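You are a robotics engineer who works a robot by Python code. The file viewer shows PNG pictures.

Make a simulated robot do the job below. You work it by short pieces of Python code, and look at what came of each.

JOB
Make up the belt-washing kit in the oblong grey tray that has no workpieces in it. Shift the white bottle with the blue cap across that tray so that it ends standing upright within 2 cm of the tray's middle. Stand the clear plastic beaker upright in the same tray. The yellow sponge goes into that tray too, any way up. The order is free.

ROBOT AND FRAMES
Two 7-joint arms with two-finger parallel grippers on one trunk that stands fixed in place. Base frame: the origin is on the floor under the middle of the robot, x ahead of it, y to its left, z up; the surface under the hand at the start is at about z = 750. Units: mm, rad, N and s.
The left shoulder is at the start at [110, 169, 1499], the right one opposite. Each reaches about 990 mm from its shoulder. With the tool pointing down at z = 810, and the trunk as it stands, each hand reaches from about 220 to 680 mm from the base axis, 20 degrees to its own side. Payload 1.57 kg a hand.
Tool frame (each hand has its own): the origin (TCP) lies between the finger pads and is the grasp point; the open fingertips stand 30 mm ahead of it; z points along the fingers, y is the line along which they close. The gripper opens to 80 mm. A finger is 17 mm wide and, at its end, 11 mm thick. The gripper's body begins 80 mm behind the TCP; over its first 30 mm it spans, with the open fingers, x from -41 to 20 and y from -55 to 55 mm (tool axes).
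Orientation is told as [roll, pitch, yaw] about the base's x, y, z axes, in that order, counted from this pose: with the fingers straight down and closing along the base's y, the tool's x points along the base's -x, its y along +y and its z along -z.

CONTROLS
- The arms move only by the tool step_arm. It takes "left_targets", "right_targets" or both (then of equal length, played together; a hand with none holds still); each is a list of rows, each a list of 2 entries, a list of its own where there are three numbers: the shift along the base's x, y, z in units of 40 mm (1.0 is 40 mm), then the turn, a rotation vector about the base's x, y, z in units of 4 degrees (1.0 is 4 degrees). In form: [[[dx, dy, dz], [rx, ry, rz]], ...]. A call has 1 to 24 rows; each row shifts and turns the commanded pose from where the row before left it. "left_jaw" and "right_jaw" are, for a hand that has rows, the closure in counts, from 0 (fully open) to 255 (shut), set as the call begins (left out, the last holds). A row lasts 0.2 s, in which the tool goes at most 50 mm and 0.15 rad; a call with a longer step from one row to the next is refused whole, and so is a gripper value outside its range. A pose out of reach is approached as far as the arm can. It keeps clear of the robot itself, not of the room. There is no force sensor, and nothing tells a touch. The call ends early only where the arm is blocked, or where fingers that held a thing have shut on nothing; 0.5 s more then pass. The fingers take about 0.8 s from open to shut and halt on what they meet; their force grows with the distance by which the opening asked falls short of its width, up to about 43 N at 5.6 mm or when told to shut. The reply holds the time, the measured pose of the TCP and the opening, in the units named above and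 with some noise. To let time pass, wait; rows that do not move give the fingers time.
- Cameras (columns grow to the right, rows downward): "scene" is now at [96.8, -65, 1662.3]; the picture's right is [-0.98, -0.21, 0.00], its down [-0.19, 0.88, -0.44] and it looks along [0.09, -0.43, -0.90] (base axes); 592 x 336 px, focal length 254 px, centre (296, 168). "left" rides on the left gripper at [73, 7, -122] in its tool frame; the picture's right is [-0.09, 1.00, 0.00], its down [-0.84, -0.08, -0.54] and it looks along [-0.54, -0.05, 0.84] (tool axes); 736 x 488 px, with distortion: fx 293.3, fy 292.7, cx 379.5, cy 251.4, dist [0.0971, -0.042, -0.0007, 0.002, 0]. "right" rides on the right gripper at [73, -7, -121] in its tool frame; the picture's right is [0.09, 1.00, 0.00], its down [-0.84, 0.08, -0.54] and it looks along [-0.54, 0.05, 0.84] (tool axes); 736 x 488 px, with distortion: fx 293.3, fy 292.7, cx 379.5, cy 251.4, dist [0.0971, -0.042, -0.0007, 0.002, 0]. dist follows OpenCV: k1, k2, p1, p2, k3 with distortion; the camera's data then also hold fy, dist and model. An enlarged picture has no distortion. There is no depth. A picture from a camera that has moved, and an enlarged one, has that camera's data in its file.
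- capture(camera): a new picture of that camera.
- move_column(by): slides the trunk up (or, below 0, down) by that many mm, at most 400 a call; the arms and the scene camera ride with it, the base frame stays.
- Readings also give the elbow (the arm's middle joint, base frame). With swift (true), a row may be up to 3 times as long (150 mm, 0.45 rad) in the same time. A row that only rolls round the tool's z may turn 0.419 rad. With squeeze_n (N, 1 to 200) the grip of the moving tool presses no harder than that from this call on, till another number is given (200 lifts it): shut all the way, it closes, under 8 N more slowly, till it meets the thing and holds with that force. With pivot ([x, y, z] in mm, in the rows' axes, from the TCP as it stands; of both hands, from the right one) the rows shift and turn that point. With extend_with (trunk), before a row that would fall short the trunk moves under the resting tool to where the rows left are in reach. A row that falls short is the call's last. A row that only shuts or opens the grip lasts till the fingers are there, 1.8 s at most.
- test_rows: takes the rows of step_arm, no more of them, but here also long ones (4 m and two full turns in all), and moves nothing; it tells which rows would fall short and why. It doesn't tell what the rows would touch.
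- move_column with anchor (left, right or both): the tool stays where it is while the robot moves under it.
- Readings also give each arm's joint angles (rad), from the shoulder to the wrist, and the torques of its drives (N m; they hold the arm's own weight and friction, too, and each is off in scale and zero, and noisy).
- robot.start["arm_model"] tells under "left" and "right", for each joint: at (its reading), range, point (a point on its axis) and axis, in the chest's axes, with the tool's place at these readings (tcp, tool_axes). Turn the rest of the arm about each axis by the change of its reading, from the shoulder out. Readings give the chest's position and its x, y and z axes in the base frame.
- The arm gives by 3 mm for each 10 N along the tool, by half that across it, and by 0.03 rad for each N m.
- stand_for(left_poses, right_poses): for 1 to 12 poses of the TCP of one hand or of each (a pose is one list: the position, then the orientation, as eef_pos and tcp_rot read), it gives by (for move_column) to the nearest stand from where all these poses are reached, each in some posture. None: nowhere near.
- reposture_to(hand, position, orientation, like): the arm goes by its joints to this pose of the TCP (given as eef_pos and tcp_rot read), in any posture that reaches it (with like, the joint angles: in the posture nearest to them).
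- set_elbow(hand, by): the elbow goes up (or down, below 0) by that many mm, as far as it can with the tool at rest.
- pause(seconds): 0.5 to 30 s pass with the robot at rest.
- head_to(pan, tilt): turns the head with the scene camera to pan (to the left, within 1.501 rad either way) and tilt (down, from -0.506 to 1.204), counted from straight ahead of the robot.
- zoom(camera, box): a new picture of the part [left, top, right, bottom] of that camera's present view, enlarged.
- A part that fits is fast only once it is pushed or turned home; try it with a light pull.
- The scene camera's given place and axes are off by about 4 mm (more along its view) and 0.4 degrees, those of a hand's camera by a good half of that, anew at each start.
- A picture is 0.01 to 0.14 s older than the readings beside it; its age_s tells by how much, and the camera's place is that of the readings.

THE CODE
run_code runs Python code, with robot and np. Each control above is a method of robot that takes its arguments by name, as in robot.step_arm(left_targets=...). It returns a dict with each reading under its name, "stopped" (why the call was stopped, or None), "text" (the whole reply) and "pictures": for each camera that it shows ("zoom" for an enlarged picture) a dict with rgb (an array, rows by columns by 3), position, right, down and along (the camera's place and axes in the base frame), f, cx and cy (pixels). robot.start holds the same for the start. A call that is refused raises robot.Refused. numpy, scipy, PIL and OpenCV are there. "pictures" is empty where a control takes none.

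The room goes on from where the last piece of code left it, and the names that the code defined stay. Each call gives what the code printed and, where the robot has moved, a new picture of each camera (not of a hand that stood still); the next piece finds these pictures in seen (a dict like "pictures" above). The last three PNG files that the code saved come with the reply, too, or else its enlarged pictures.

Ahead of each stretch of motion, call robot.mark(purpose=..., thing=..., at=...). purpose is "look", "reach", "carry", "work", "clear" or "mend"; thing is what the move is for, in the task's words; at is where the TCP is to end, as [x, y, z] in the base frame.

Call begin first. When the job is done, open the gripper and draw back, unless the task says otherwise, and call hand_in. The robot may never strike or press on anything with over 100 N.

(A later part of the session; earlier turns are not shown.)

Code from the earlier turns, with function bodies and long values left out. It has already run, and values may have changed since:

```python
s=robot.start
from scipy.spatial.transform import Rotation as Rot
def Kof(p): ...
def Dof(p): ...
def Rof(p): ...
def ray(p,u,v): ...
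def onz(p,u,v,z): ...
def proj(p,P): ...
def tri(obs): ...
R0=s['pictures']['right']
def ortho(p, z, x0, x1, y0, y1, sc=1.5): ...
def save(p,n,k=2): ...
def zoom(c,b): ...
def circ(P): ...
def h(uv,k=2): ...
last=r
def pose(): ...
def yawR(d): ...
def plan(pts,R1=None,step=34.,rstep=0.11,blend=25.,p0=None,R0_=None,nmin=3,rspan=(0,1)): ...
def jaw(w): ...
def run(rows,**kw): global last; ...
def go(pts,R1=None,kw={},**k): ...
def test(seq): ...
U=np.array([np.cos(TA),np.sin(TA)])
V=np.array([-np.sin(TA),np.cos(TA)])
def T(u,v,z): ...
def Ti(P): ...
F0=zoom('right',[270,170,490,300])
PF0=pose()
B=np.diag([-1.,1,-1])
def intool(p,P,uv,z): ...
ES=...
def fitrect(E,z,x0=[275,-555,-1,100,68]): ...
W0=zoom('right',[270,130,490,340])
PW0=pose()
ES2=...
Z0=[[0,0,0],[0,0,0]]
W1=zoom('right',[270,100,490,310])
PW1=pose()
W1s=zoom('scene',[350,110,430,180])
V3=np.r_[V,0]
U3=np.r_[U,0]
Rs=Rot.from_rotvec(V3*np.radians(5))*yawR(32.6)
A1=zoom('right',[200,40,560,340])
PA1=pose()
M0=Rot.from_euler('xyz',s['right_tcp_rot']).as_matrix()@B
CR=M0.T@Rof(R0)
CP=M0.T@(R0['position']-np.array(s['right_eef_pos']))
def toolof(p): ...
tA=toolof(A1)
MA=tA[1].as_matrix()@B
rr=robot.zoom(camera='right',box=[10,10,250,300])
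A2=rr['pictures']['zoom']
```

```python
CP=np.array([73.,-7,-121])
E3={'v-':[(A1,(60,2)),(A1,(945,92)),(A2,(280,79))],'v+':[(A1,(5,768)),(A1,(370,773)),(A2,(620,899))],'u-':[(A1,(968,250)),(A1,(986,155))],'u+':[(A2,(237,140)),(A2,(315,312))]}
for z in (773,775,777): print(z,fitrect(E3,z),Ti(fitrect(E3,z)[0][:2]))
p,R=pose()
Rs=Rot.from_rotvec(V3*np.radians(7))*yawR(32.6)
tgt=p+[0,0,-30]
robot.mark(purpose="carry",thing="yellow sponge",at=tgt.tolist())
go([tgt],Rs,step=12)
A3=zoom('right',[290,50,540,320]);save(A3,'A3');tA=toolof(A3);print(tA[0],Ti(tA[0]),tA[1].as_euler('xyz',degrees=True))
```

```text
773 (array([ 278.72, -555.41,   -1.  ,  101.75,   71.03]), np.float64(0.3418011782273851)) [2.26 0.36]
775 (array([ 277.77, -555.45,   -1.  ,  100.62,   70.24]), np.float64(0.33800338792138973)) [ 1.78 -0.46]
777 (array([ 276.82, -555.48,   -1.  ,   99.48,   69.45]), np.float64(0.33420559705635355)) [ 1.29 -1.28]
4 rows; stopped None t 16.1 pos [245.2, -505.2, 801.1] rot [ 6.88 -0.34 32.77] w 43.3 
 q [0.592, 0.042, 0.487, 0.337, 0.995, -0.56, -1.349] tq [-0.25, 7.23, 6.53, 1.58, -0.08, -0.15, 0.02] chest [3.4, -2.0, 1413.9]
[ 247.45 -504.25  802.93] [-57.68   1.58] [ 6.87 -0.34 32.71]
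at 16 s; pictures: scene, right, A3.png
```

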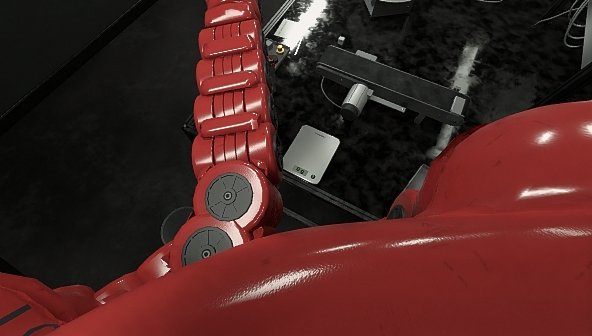

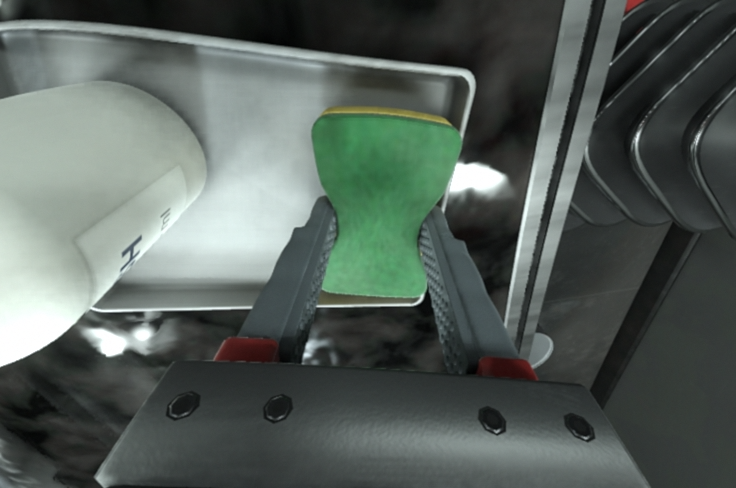

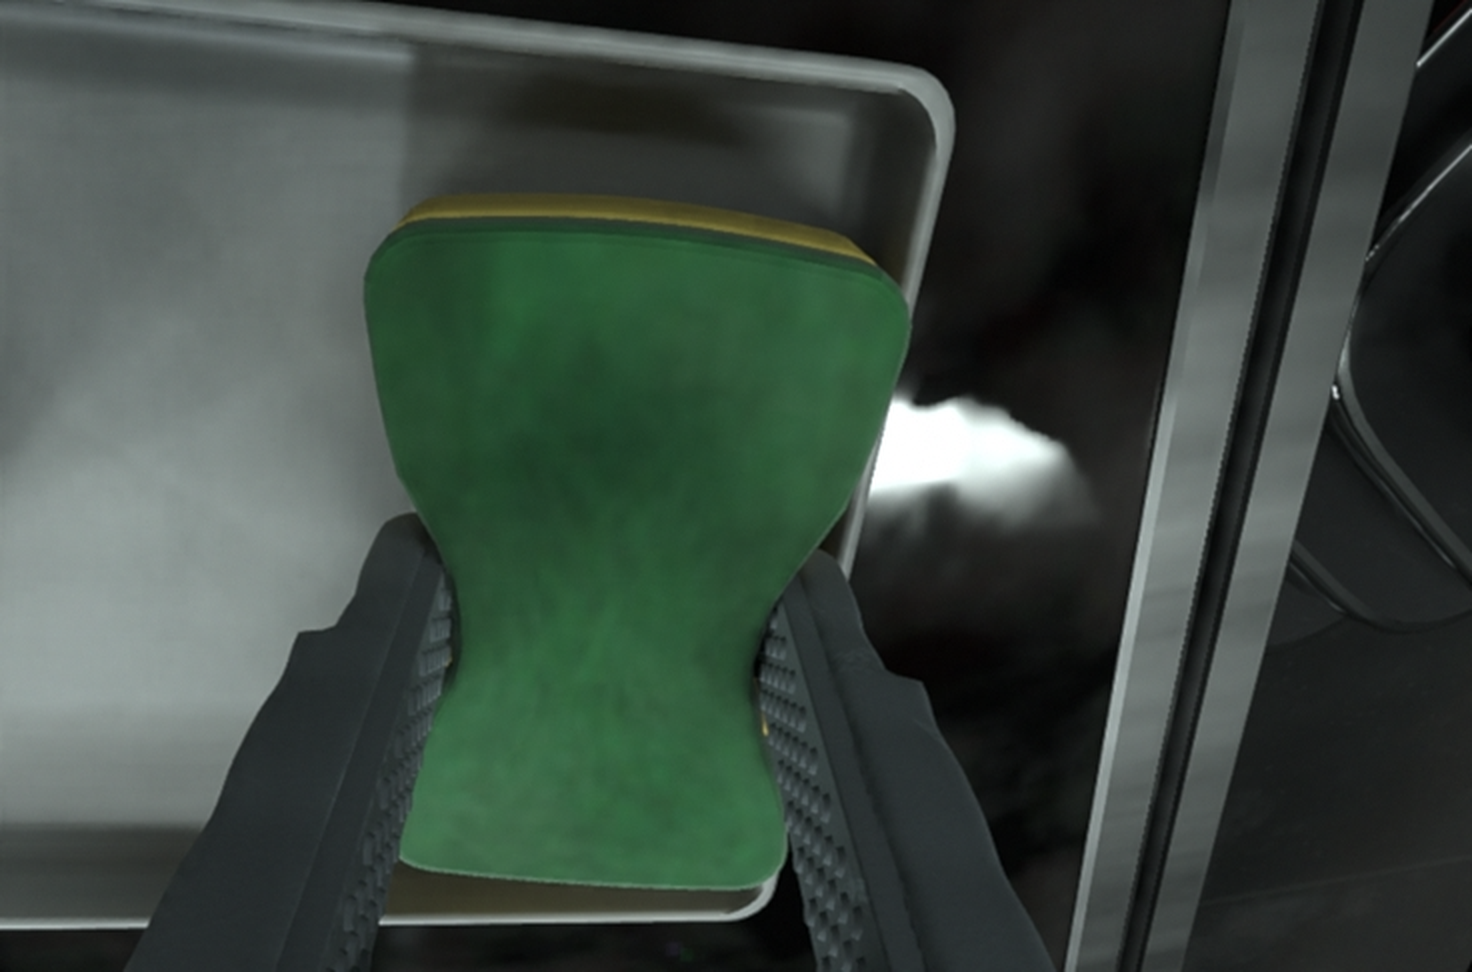

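```python
for z in (773,775,777): print(z,[Ti(onz(A3,*h(q),z)) for q in [(200,0),(900,64),(953,150),(914,320),(5,929),(725,920)]])
MA=tA[1].as_matrix()@B
for y in (24,33,36,45):
    t=tA[0]+MA@[0,y,30];print(y,Ti(t),t[2])
for q in [(365,290),(910,320),(786,850)]:
    a=intool(A3,tA,h(q),12.5);top=tA[0]+MA@a;b=tA[0]+MA@(a+[0,0,31]);print(a,Ti(top),top[2],Ti(b),b[2])
```

```text
773 [array([ -8.37, -68.57]), array([-89.88, -69.96]), array([-99.18, -61.4 ]), array([-99.42, -40.49]), array([38.97, 71.81]), array([-90.39,  72.17])]
775 [array([ -8.75, -68.62]), array([-89.16, -69.99]), array([-98.33, -61.54]), array([-98.57, -40.92]), array([37.96, 69.88]), array([-89.67,  70.23])]
777 [array([ -9.12, -68.66]), array([-88.44, -70.01]), array([-97.48, -61.68]), array([-97.71, -41.34]), array([36.95, 67.94]), array([-88.94,  68.29])]
24 [-85.1    1.69] 776.0127303394761
33 [-94.03   1.66] 777.0887024551473
36 [-97.01   1.66] 777.4473598270378
45 [-105.95    1.63] 778.523331942709
[ 43.84 -32.92  12.5 ] [-26.41 -42.1 ] 786.3224764570762 [-30.12 -41.93] 755.5453577414895
[46.48 31.14 12.5 ] [-90.01 -44.91] 793.9658025210002 [-93.71 -44.74] 763.1886838054137
[-34.78  31.15  12.5 ] [-90.17  36.35] 794.447207641173 [-93.87  36.53] 763.6700889255865
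at 16 s; pictures: none, as the robot has not moved
```

```python
p,R=pose()
robot.mark(purpose="clear",thing="yellow sponge",at=p.tolist())
run([Z0],right_jaw=0)
A4=zoom('right',[290,50,540,320]);save(A4,'A4')
```

```text
1 rows; stopped None t 16.8 pos [245.2, -505.6, 800.7] rot [ 6.99 -0.34 32.77] w 80.0 
 q [0.588, 0.044, 0.487, 0.335, 0.993, -0.56, -1.353] tq [0.33, 7.58, 6.53, 1.49, -0.06, -0.17, -0.01] chest [3.3, -1.9, 1413.9]
at 17 s; pictures: scene, right, A4.png
```

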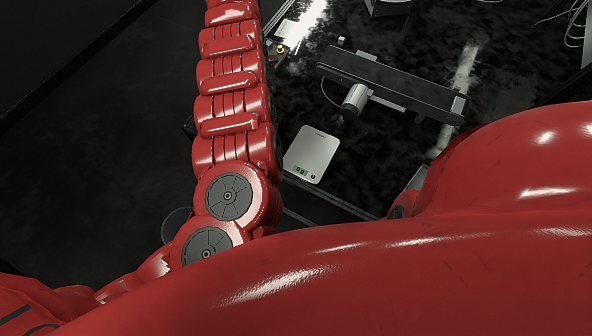

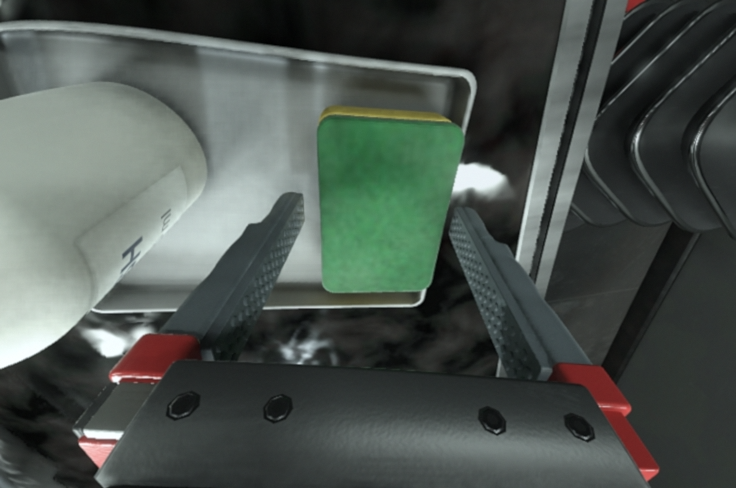

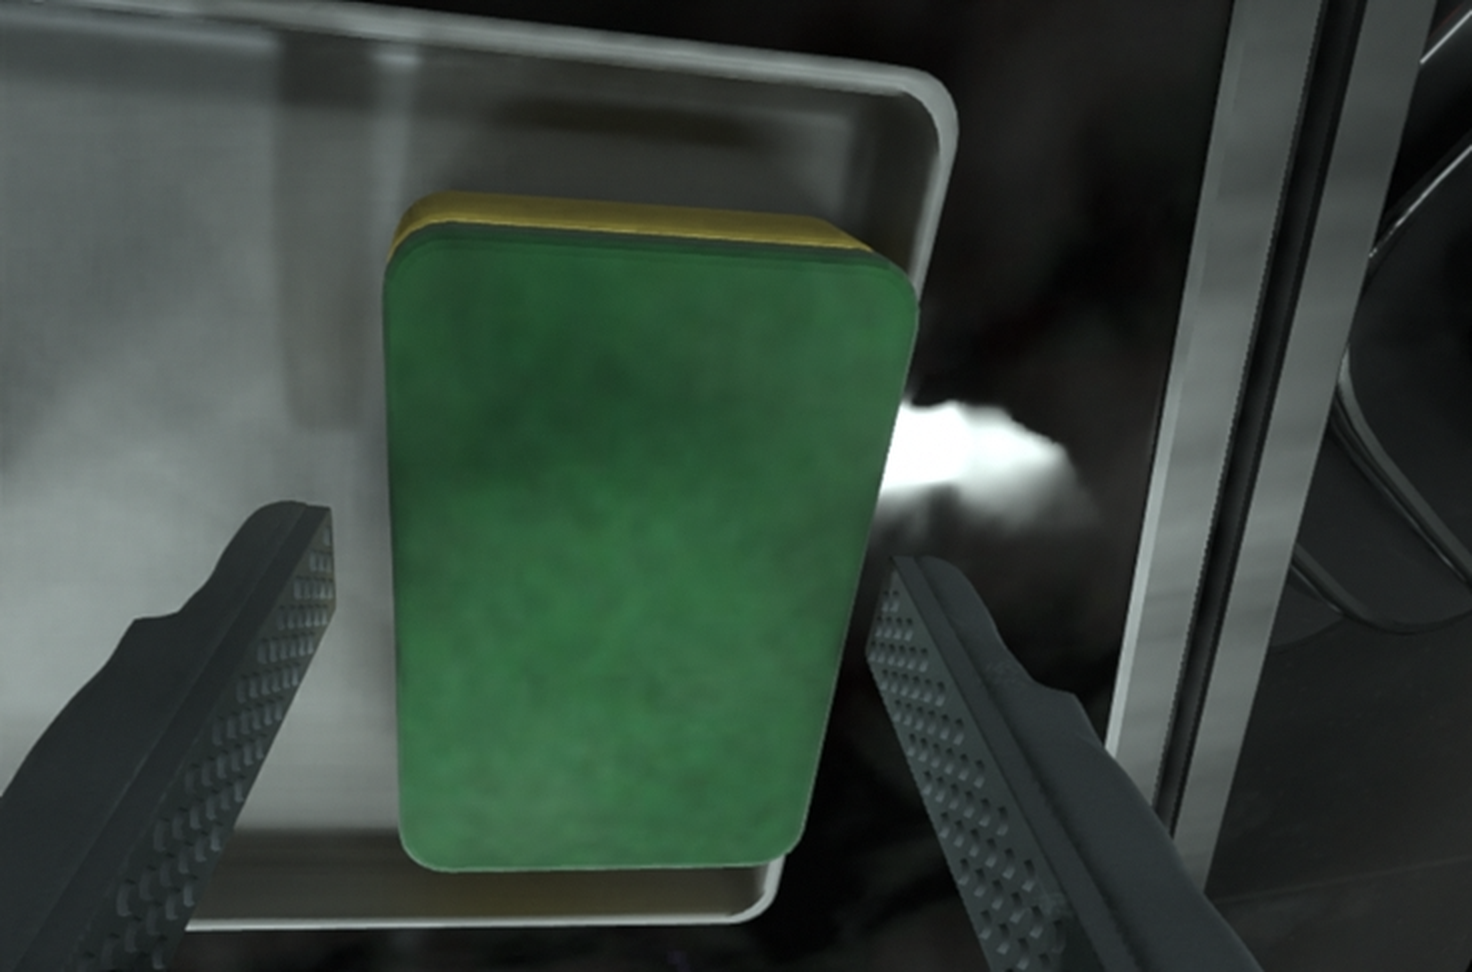

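```python
print('sponge top',[Ti(onz(A4,*h(q),785)) for q in [(384,290),(399,825),(919,320),(803,835),(640,245),(600,869)]])
print('rim',[Ti(onz(A4,*h(q),775)) for q in [(900,66),(957,150),(922,290),(725,923)]])
robot.mark(purpose="reach",thing="white bottle with the blue cap",at=[291,-611.5,856])
p,R=pose()
go([p+[0,0,30],p+[5,-12,165],(291,-611.5,960)],yawR(55),blend=55,step=36,rspan=(0.06,1))
B1=zoom('right',[280,60,560,300]);save(B1,'B1');tB=toolof(B1);print(tB[0])
```

```text
sponge top [array([-28.23, -42.3 ]), array([-29.17,  38.27]), array([-94.53, -43.43]), array([-96.1 ,  40.53]), array([-58. , -49.5]), array([-62.15,  47.76])]
rim [array([-88.79, -70.06]), array([-98.42, -61.88]), array([-98.25, -45.15]), array([-89.41,  70.37])]
10 rows; stopped None t 19.3 pos [292.1, -610.3, 960.6] rot [ 0.17 -0.29 54.95] w 80.0 
 q [0.641, 0.182, 0.55, 0.33, 0.99, -0.663, -1.841] tq [0.04, 10.62, 6.48, 0.61, -0.14, -0.14, 0.02] chest [3.6, -2.4, 1413.9]
[ 292.5  -609.86  962.04]
at 19 s; pictures: scene, right, B1.png
```

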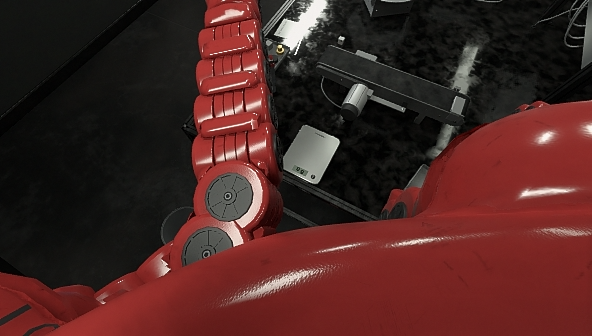

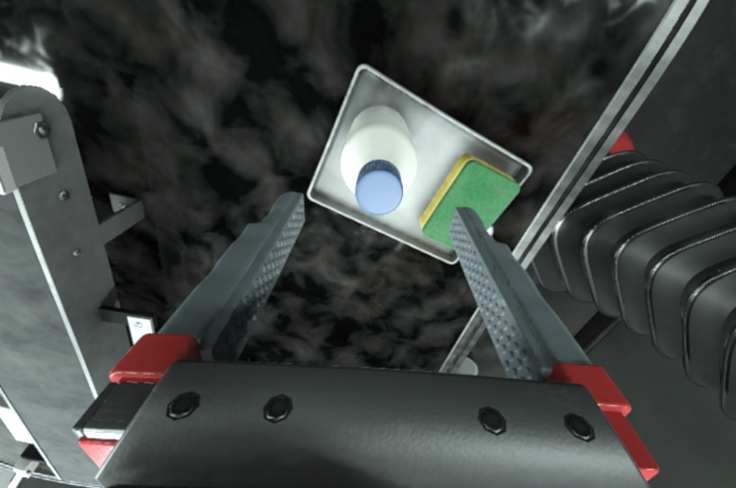

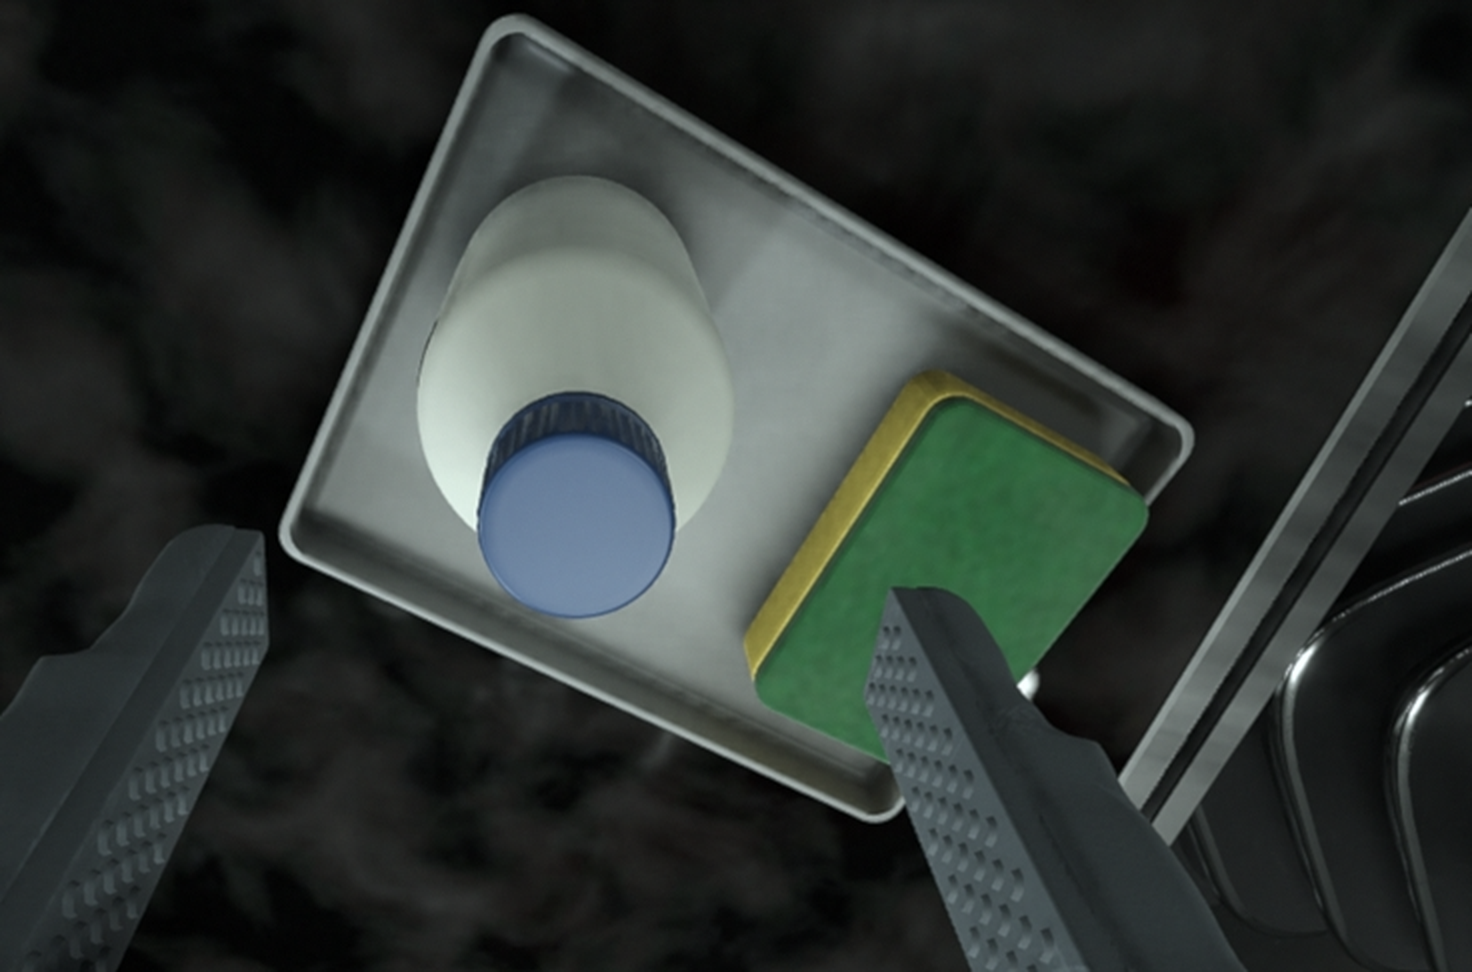

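```python
E4={'v-':[(B1,(540,19)),(B1,(1182,418))],'v+':[(B1,(295,559)),(B1,(860,819))],'u-':[(B1,(1190,458)),(B1,(905,806))],'u+':[(B1,(486,33)),(B1,(281,522))]}
for z in (773,775,777):
    x,e=fitrect(E4,z);print(z,x,np.degrees(x[2]),e,Ti(x[:2]))
for z in (905,908,911):
    c=circ([onz(B1,*h(q),z) for q in [(479,525),(577,433),(675,525),(577,617)]]);print('cap',z,c,Ti(c[0]))
for z in (850,855):
    c=circ([onz(B1,*h(q),z) for q in [(418,405),(438,484),(475,528),(678,531),(714,486),(734,405)]]);print('sh',z,c,Ti(c[0]))
for z in (755,760):
    c=circ([onz(B1,*h(q),z) for q in [(470,242),(510,196),(577,175),(645,197),(682,240)]]);print('foot',z,c,Ti(c[0]))
print('sponge top',[Ti(onz(B1,*h(q),784)) for q in [(925,420),(760,670),(1143,530),(1020,680)]],'foot',[Ti(onz(B1,*h(q),755)) for q in [(908,384),(746,628)]])
```

```text
773 [ 276.99 -555.37   -1.01  101.28   71.03] -57.72812992792803 0.23600788952388996 [ 1.3  -1.08]
775 [ 276.86 -556.14   -1.01  100.62   70.57] -57.728129928441035 0.2344852572753382 [ 1.87 -1.6 ]
777 [ 276.73 -556.9    -1.01   99.97   70.11] -57.72812992825418 0.23296262623652808 [ 2.44 -2.12]
cap 905 (array([ 291.09, -612.07]), np.float64(14.997725104724184), np.float64(0.07518748331111377)) [ 56.66 -19.75]
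cap 908 (array([ 290.5 , -613.11]), np.float64(14.74495445689366), np.float64(0.07392027853621794)) [ 57.22 -20.8 ]
cap 911 (array([ 289.92, -614.15]), np.float64(14.492183809060224), np.float64(0.07265307376130725)) [ 57.78 -21.86]
sh 850 (array([ 290.85, -612.22]), np.float64(30.202388049945693), np.float64(0.15303679283341745)) [ 56.65 -20.03]
sh 855 (array([ 290.11, -613.54]), np.float64(29.554268134715656), np.float64(0.14975274148507278)) [ 57.37 -21.36]
foot 755 (array([ 290.62, -612.1 ]), np.float64(30.95834657708869), np.float64(0.02178903843633845)) [ 56.43 -20.16]
foot 760 (array([ 290.1 , -613.04]), np.float64(30.486420562198536), np.float64(0.021456888460186455)) [ 56.95 -21.1 ]
sponge top [array([-28.86, -42.  ]), array([-30.07,  35.84]), array([-96.22, -44.87]), array([-96.11,   5.01])] foot [array([-30.6 , -43.84]), array([-30.44,  37.23])]
at 19 s; pictures: none, as the robot has not moved
```

```python
TC=np.array([277.3,-555.5]);TA=np.radians(-57.5);U=np.array([np.cos(TA),np.sin(TA)]);V=np.array([-np.sin(TA),np.cos(TA)]);V3=np.r_[V,0];U3=np.r_[U,0]
robot.mark(purpose="reach",thing="white bottle with the blue cap",at=[290.4,-612.8,853])
go([(290.4,-612.8,925),(290.4,-612.8,853)],yawR(55),step=26)
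assert last['stopped'] is None and np.linalg.norm(pose()[0]-[290.4,-612.8,853])<4
run([Z0],right_jaw=255,squeeze_n=20)
B2=zoom('right',[230,60,600,340]);save(B2,'B2');tB2=toolof(B2);print(tB2[0],Ti(tB2[0]))
```

```text
7 rows; stopped None t 21.0 pos [288.9, -613.0, 852.5] rot [-0.17  0.46 55.  ] w 80.0 
 q [0.527, 0.166, 0.475, 0.232, 0.794, -0.546, -1.998] tq [0.05, 9.91, 7.28, 1.89, -0.05, -0.05, 0.04] chest [3.6, -2.2, 1413.9]
1 rows; stopped None t 22.8 pos [289.2, -611.5, 851.6] rot [-0.23  0.23 54.77] w 59.4 
 q [0.529, 0.168, 0.473, 0.23, 0.792, -0.546, -2.004] tq [-0.46, 10.99, 7.46, 3.15, -0.16, -0.04, -0.02] chest [3.6, -2.4, 1413.9]
[ 289.79 -612.73  854.48] [ 54.98 -20.21]
at 23 s; pictures: scene, right, B2.png
```

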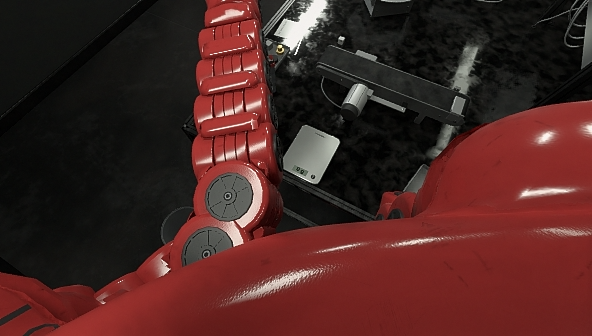

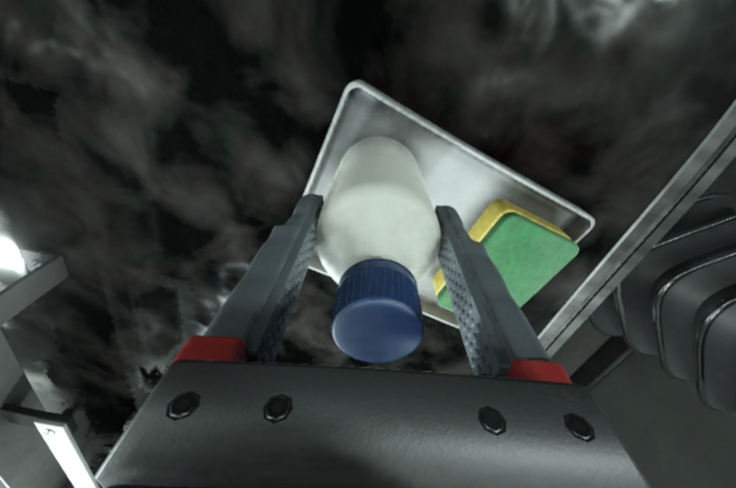

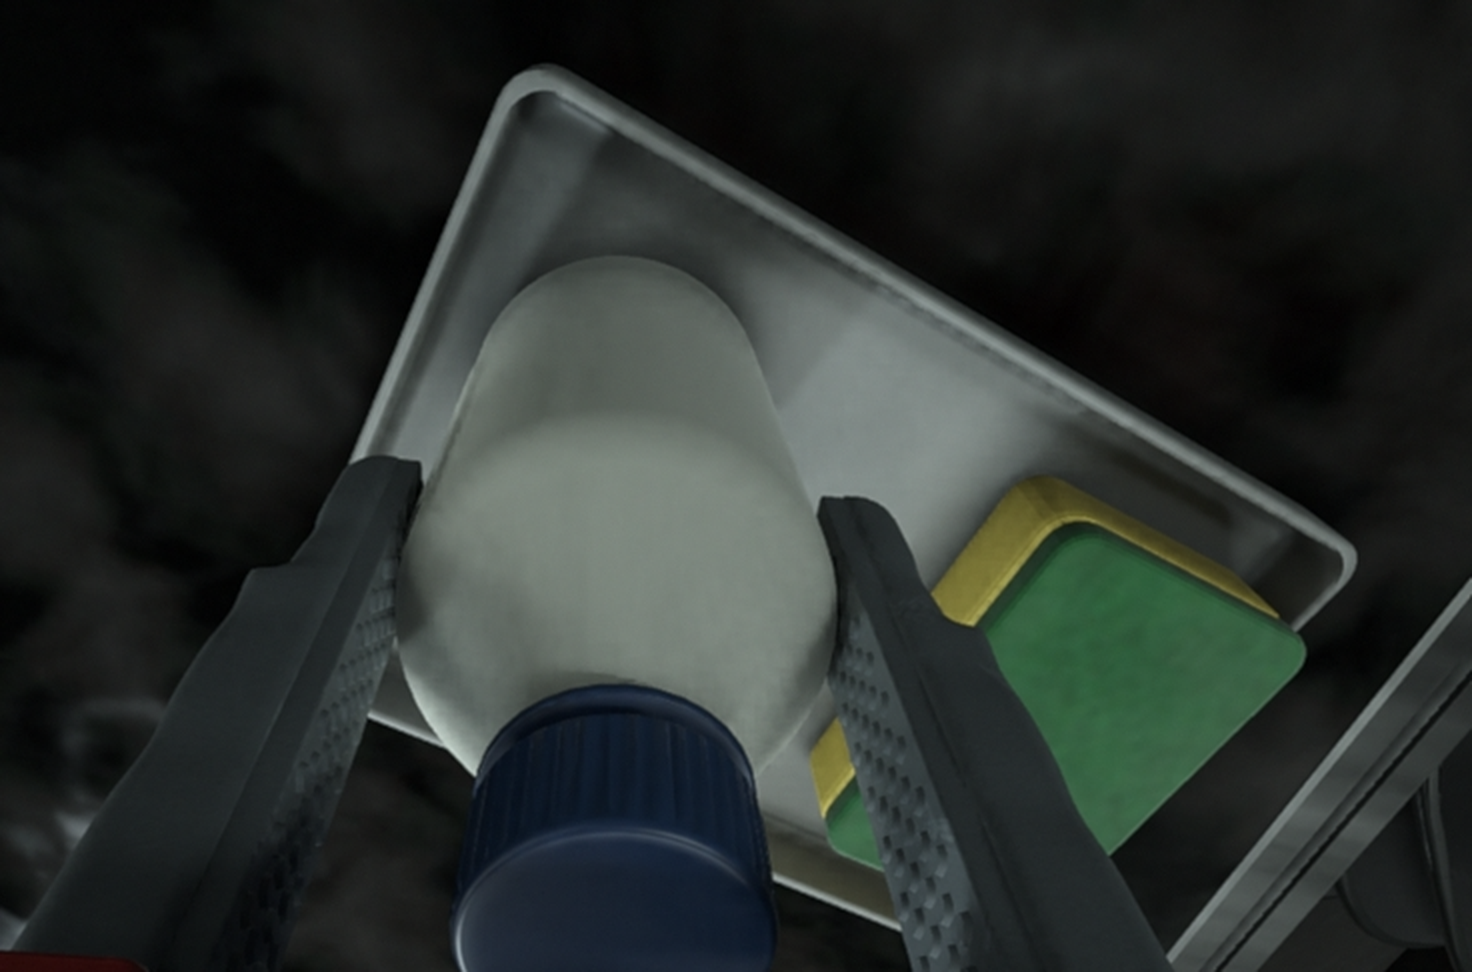

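```python
pg,Rg=pose()
ft=[(497,335),(545,279),(620,256),(690,278),(738,328)]
c=circ([onz(B2,*h(q),758) for q in ft]);print('foot',c,Ti(c[0]))
print('rim',[Ti(onz(B2,*h(q),776)) for q in [(565,75),(1345,538),(503,92),(352,460),(1352,575),(1300,628),(372,720),(895,930)]])
tgt=pg+(-52.5)*U3+30.5*V3
robot.mark(purpose="carry",thing="white bottle with the blue cap",at=tgt.tolist())
go([pg+[0,0,15],tgt+[0,0,15],tgt+[0,0,7]],Rg,blend=10,step=14)
B3=zoom('right',[230,0,600,340]);save(B3,'B3');tB3=toolof(B3);print(tB3[0],Ti(tB3[0]))
```

```text
foot (array([ 290.36, -613.1 ]), np.float64(28.336610537420736), np.float64(0.10740064252602181)) [ 55.6  -19.93]
rim [array([ 91.92, -69.68]), array([-91.29, -69.88]), array([100.05, -62.55]), array([100.01,  11.68]), array([-99.64, -64.33]), array([-100.09,  -49.5 ]), array([73.51, 71.14]), array([-77.19,  70.98])]
8 rows; stopped None t 24.9 pos [287.9, -552.2, 860.5] rot [-0.17  0.29 54.95] w 59.4 
 q [0.653, 0.087, 0.489, 0.365, 0.949, -0.586, -1.709] tq [-0.22, 11.41, 6.72, 3.57, -0.19, 0.14, -0.08] chest [3.6, -2.4, 1413.9]
[ 289.   -552.22  861.73] [ 3.52 11.63]
at 25 s; pictures: scene, right, B3.png
```

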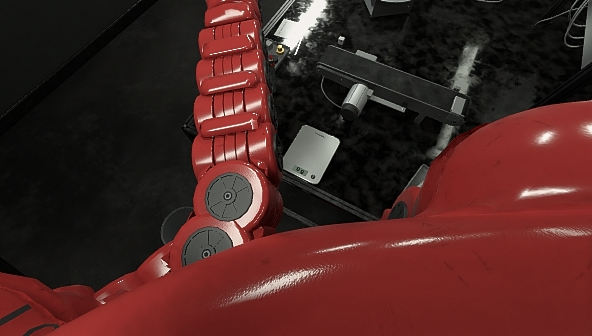

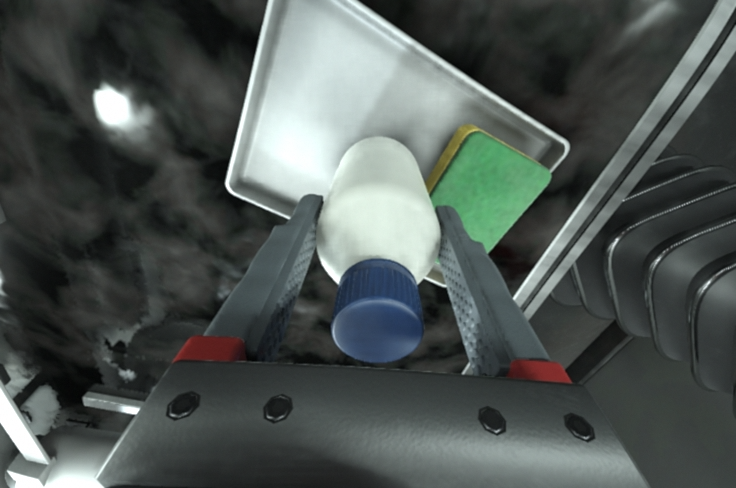

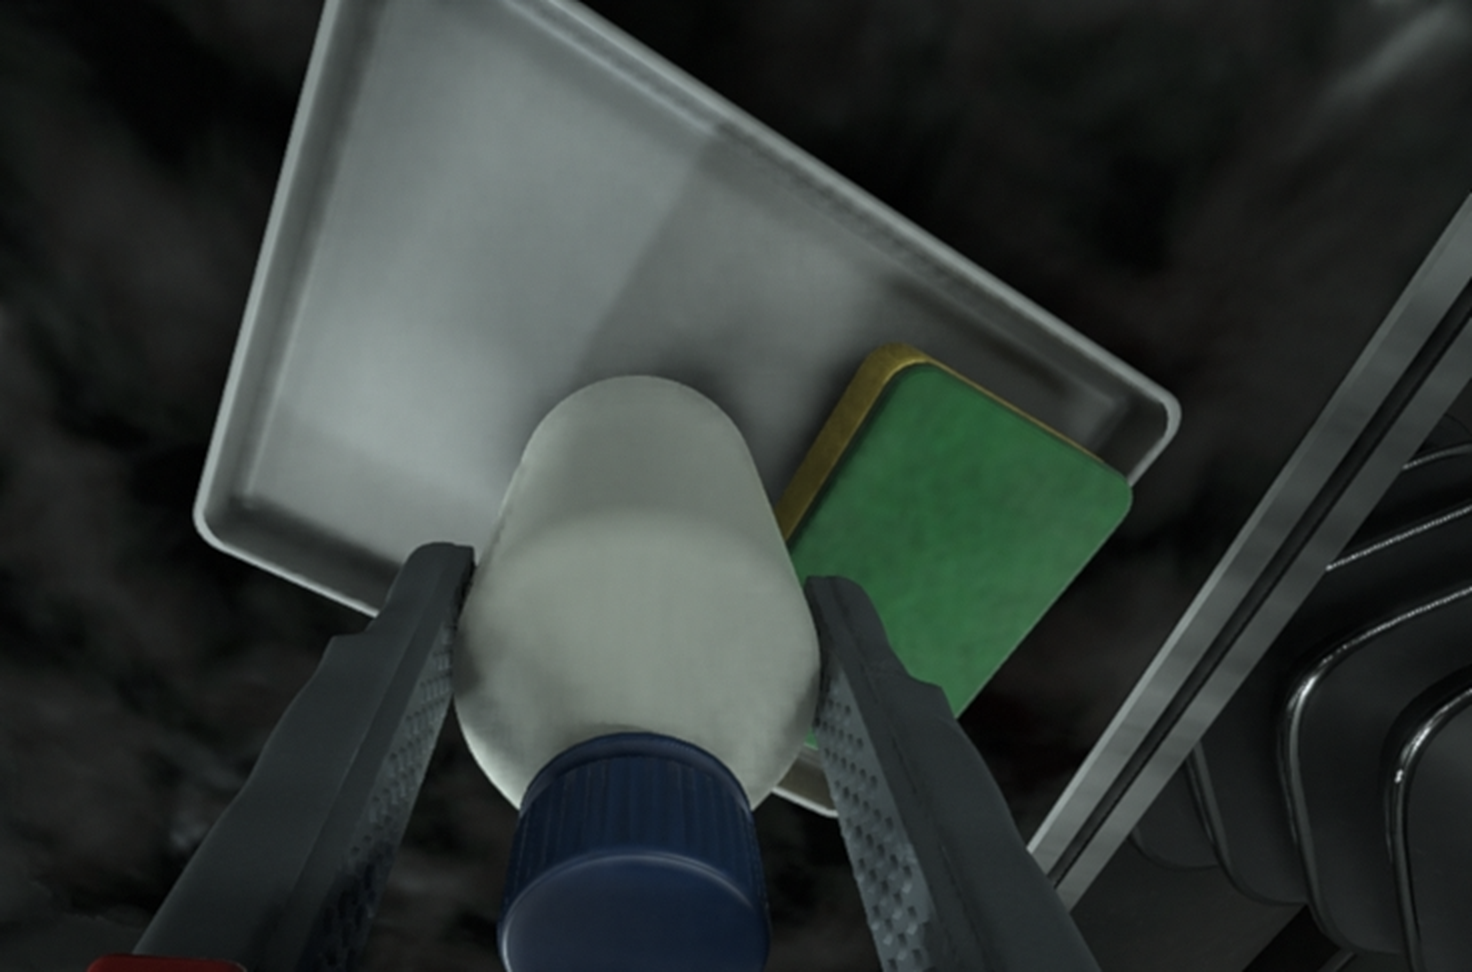

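```python
E5={'v-':[(B3,(582,2)),(B3,(1170,393))],'v+':[(B3,(215,548)),(B3,(825,814))],'u-':[(B3,(1176,434)),(B3,(1134,484))],'u+':[(B3,(325,3)),(B3,(195,505))]}
x,e=fitrect(E5,776);print(x,e,Ti(x[:2]))
c=circ([onz(B3,*h(q),766) for q in [(532,440),(575,395),(640,376),(702,397),(742,440)]]);print('foot',c,Ti(c[0]))
print('sponge',[Ti(onz(B3,*h(q),784)) for q in [(888,395),(793,555)]],[Ti(onz(B3,*h(q),756)) for q in [(866,360),(777,505)]])
```

```text
[ 278.7  -555.74   -1.     99.88   69.9 ] 0.18446887362104292 [0.96 1.05]
foot (array([ 290.67, -551.6 ]), np.float64(29.985976437579883), np.float64(0.14322916591966123)) [ 3.89 13.37]
sponge [array([-31.22, -38.89]), array([-33.32,   2.38])] [array([-31.03, -41.15]), array([-31.53,   0.12])]
at 25 s; pictures: none, as the robot has not moved
```

```python
p,R=pose();tgt=p-1.2*U3-0.7*V3+[0,0,-9.3]
robot.mark(purpose="carry",thing="white bottle with the blue cap",at=tgt.tolist())
go([tgt],R,step=4.5)
B4=zoom('right',[230,0,600,340]);t=toolof(B4);print(t[0],Ti(t[0]),'grasp z',tB2[0][2])
if t[0][2]<tB2[0][2]+0.8:
    robot.mark(purpose="clear",thing="white bottle with the blue cap",at=pose()[0].tolist())
    run([Z0],right_jaw=0)
B5=zoom('right',[230,0,600,340]);save(B5,'B5')
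```

```text
4 rows; stopped None t 26.1 pos [285.5, -551.8, 852.2] rot [-0.23  0.46 55.  ] w 59.4 
 q [0.637, 0.084, 0.483, 0.356, 0.937, -0.578, -1.721] tq [-0.3, 7.27, 5.06, 0.95, -0.05, -0.54, -0.01] chest [3.2, -1.8, 1414.0]
[ 287.44 -551.4   853.64] [ 1.99 10.75] grasp z 854.4786081815332
1 rows; stopped None t 26.6 pos [285.8, -552.8, 851.0] rot [ 0.17  0.46 55.  ] w 80.1 
 q [0.632, 0.084, 0.483, 0.354, 0.934, -0.578, -1.724] tq [0.39, 9.13, 6.26, 0.51, -0.03, -0.1, -0.02] chest [3.6, -2.2, 1413.9]
at 27 s; pictures: scene, right, B5.png
```

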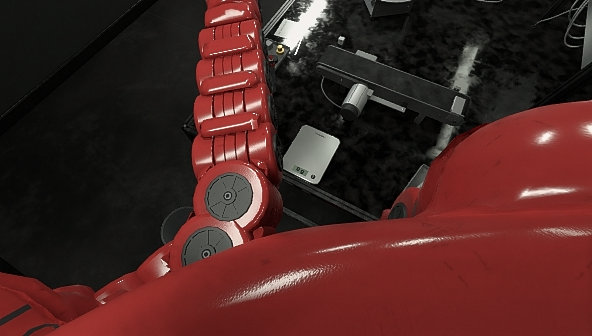

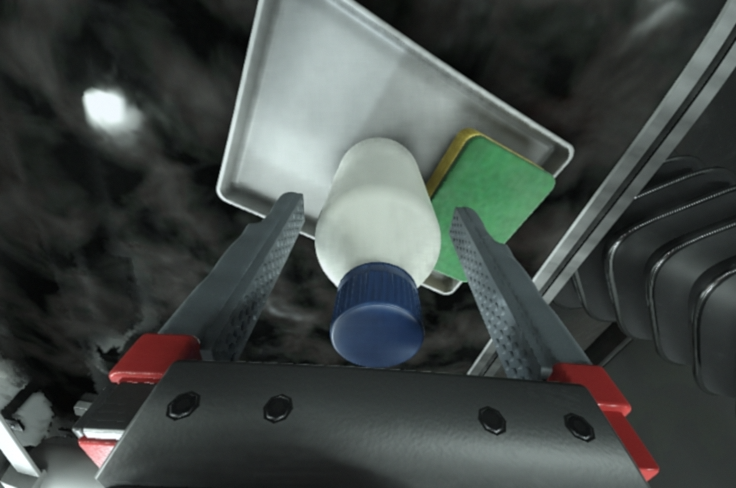

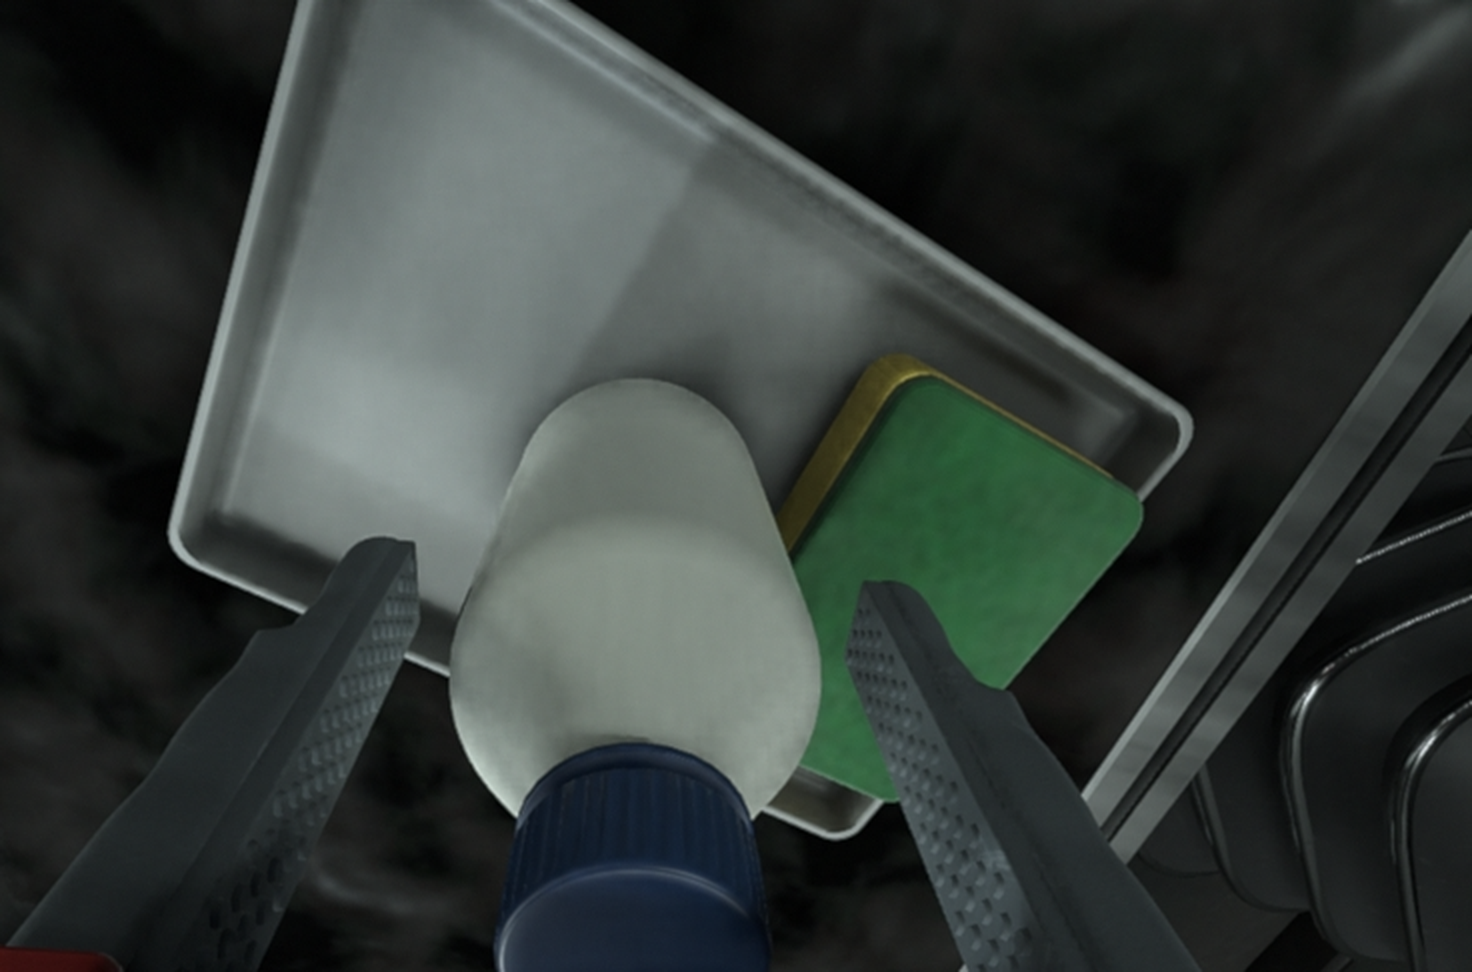

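```python
p,R=pose();back=-np.array([np.cos(np.radians(55)),np.sin(np.radians(55)),0])
robot.mark(purpose="reach",thing="clear plastic beaker",at=[186.5,-711,830])
go([p+back*55+[0,0,30],(200,-690,895),(186.3,-711.3,880)],yawR(75),blend=40,step=32,rspan=(0.25,1))
C1=zoom('right',[270,100,490,300]);save(C1,'C1');tC=toolof(C1);print(tC[0],tC[1].as_euler('xyz',degrees=True))
```

```text
9 rows; stopped None t 29.0 pos [186.6, -711.7, 880.6] rot [-0.34 -0.06 75.23] w 80.1 
 q [0.916, 0.353, 0.335, 0.072, 0.319, -0.482, -2.871] tq [-0.19, 13.53, 4.09, 2.48, -0.04, -0.06, 0.02] chest [3.6, -2.5, 1413.9]
[ 187.37 -709.48  881.65] [-0.45 -0.01 74.99]
at 29 s; pictures: scene, right, C1.png
```

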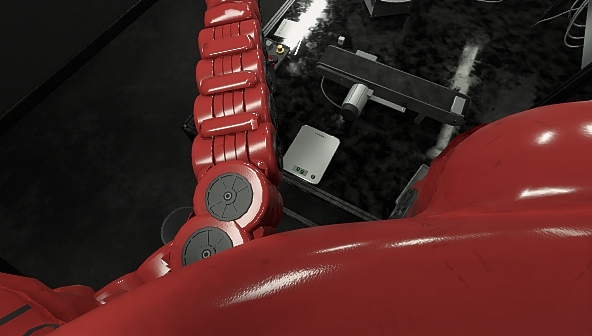

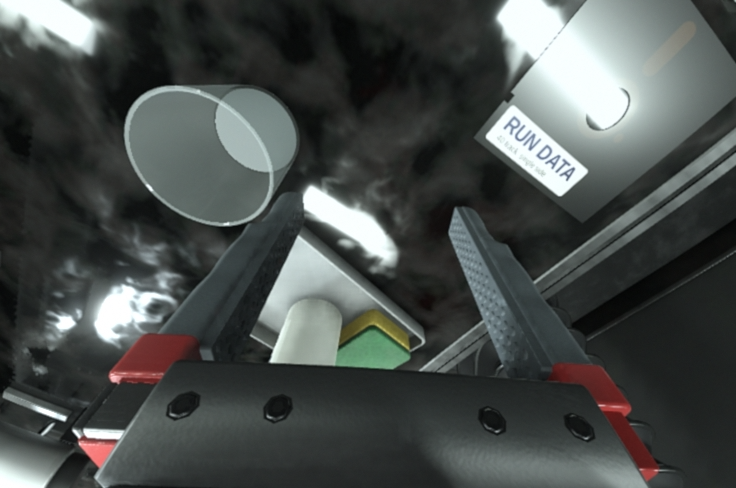

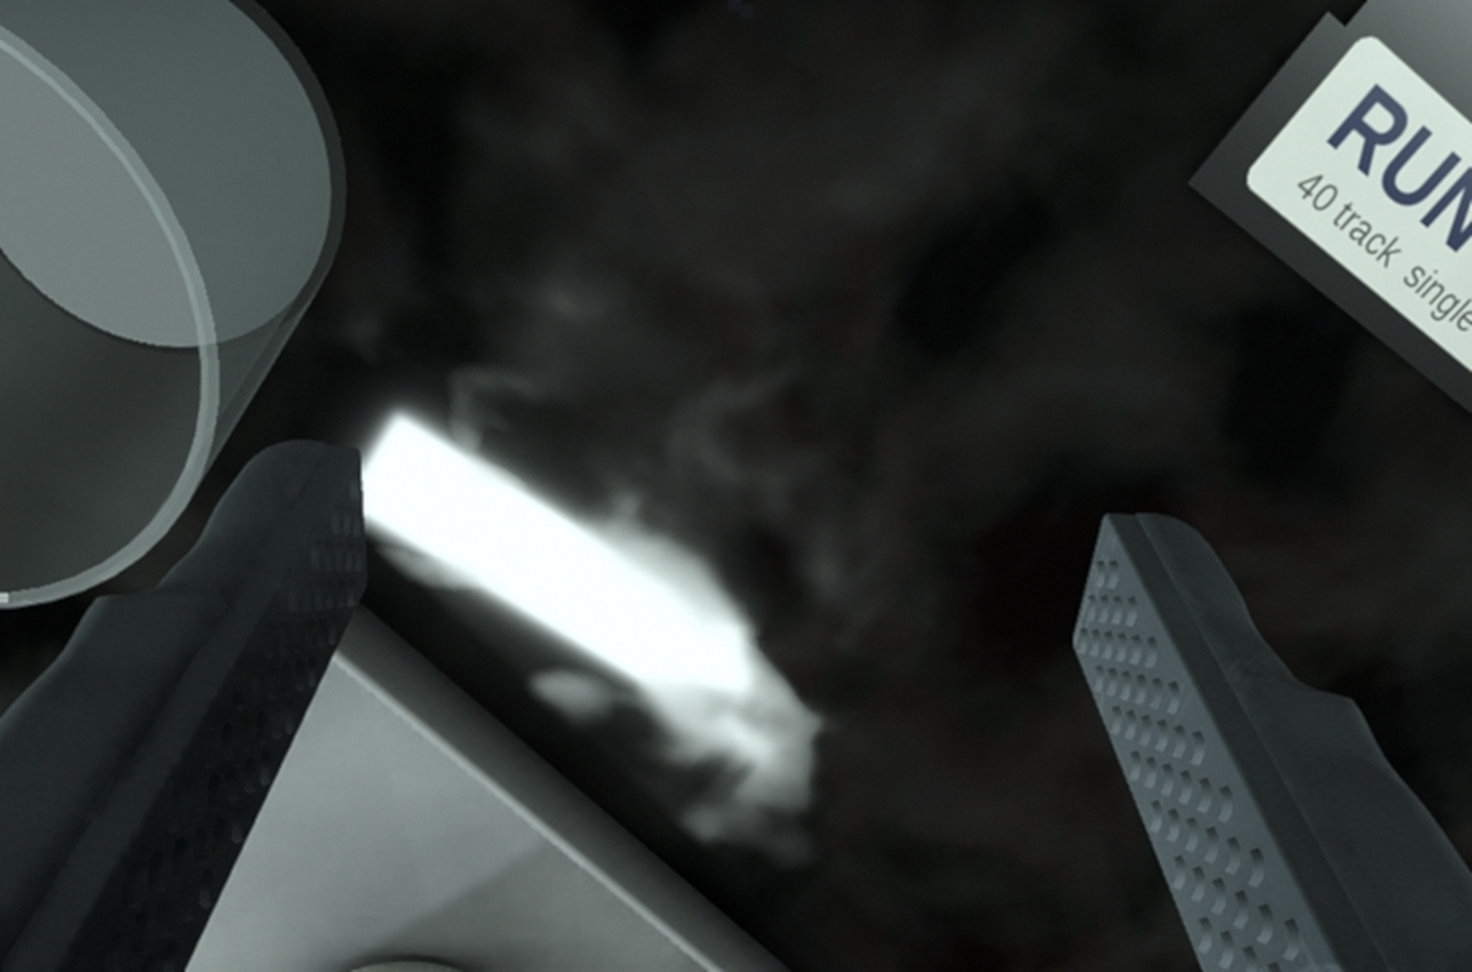

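```python
Cf=seen['right']
C2=zoom('right',[110,70,315,240]);save(C2,'C2');tC=toolof(C2);print(tC[0])
import time;time.sleep(1.0)
Cg=robot.capture(camera='right')['pictures']['right']
save(np.hstack([Cf['rgb'][60:250,100:330],Cg['rgb'][60:250,100:330]]),'cmp',3)
print('disk corner now',onz(Cg,473,136,752),'start',onz(R0,407,129,752))
print('old place would show at',proj(Cg,[(187,-710,838),(187,-710,752)]))
```

```text
[ 187.37 -709.48  881.65]
disk corner now [ 111.39 -717.91  752.  ] start [ 109.12 -715.26  752.  ]
old place would show at [[380.28 204.68]
 [380.73 162.84]]
at 29 s; pictures: C2.png, cmp.png
```

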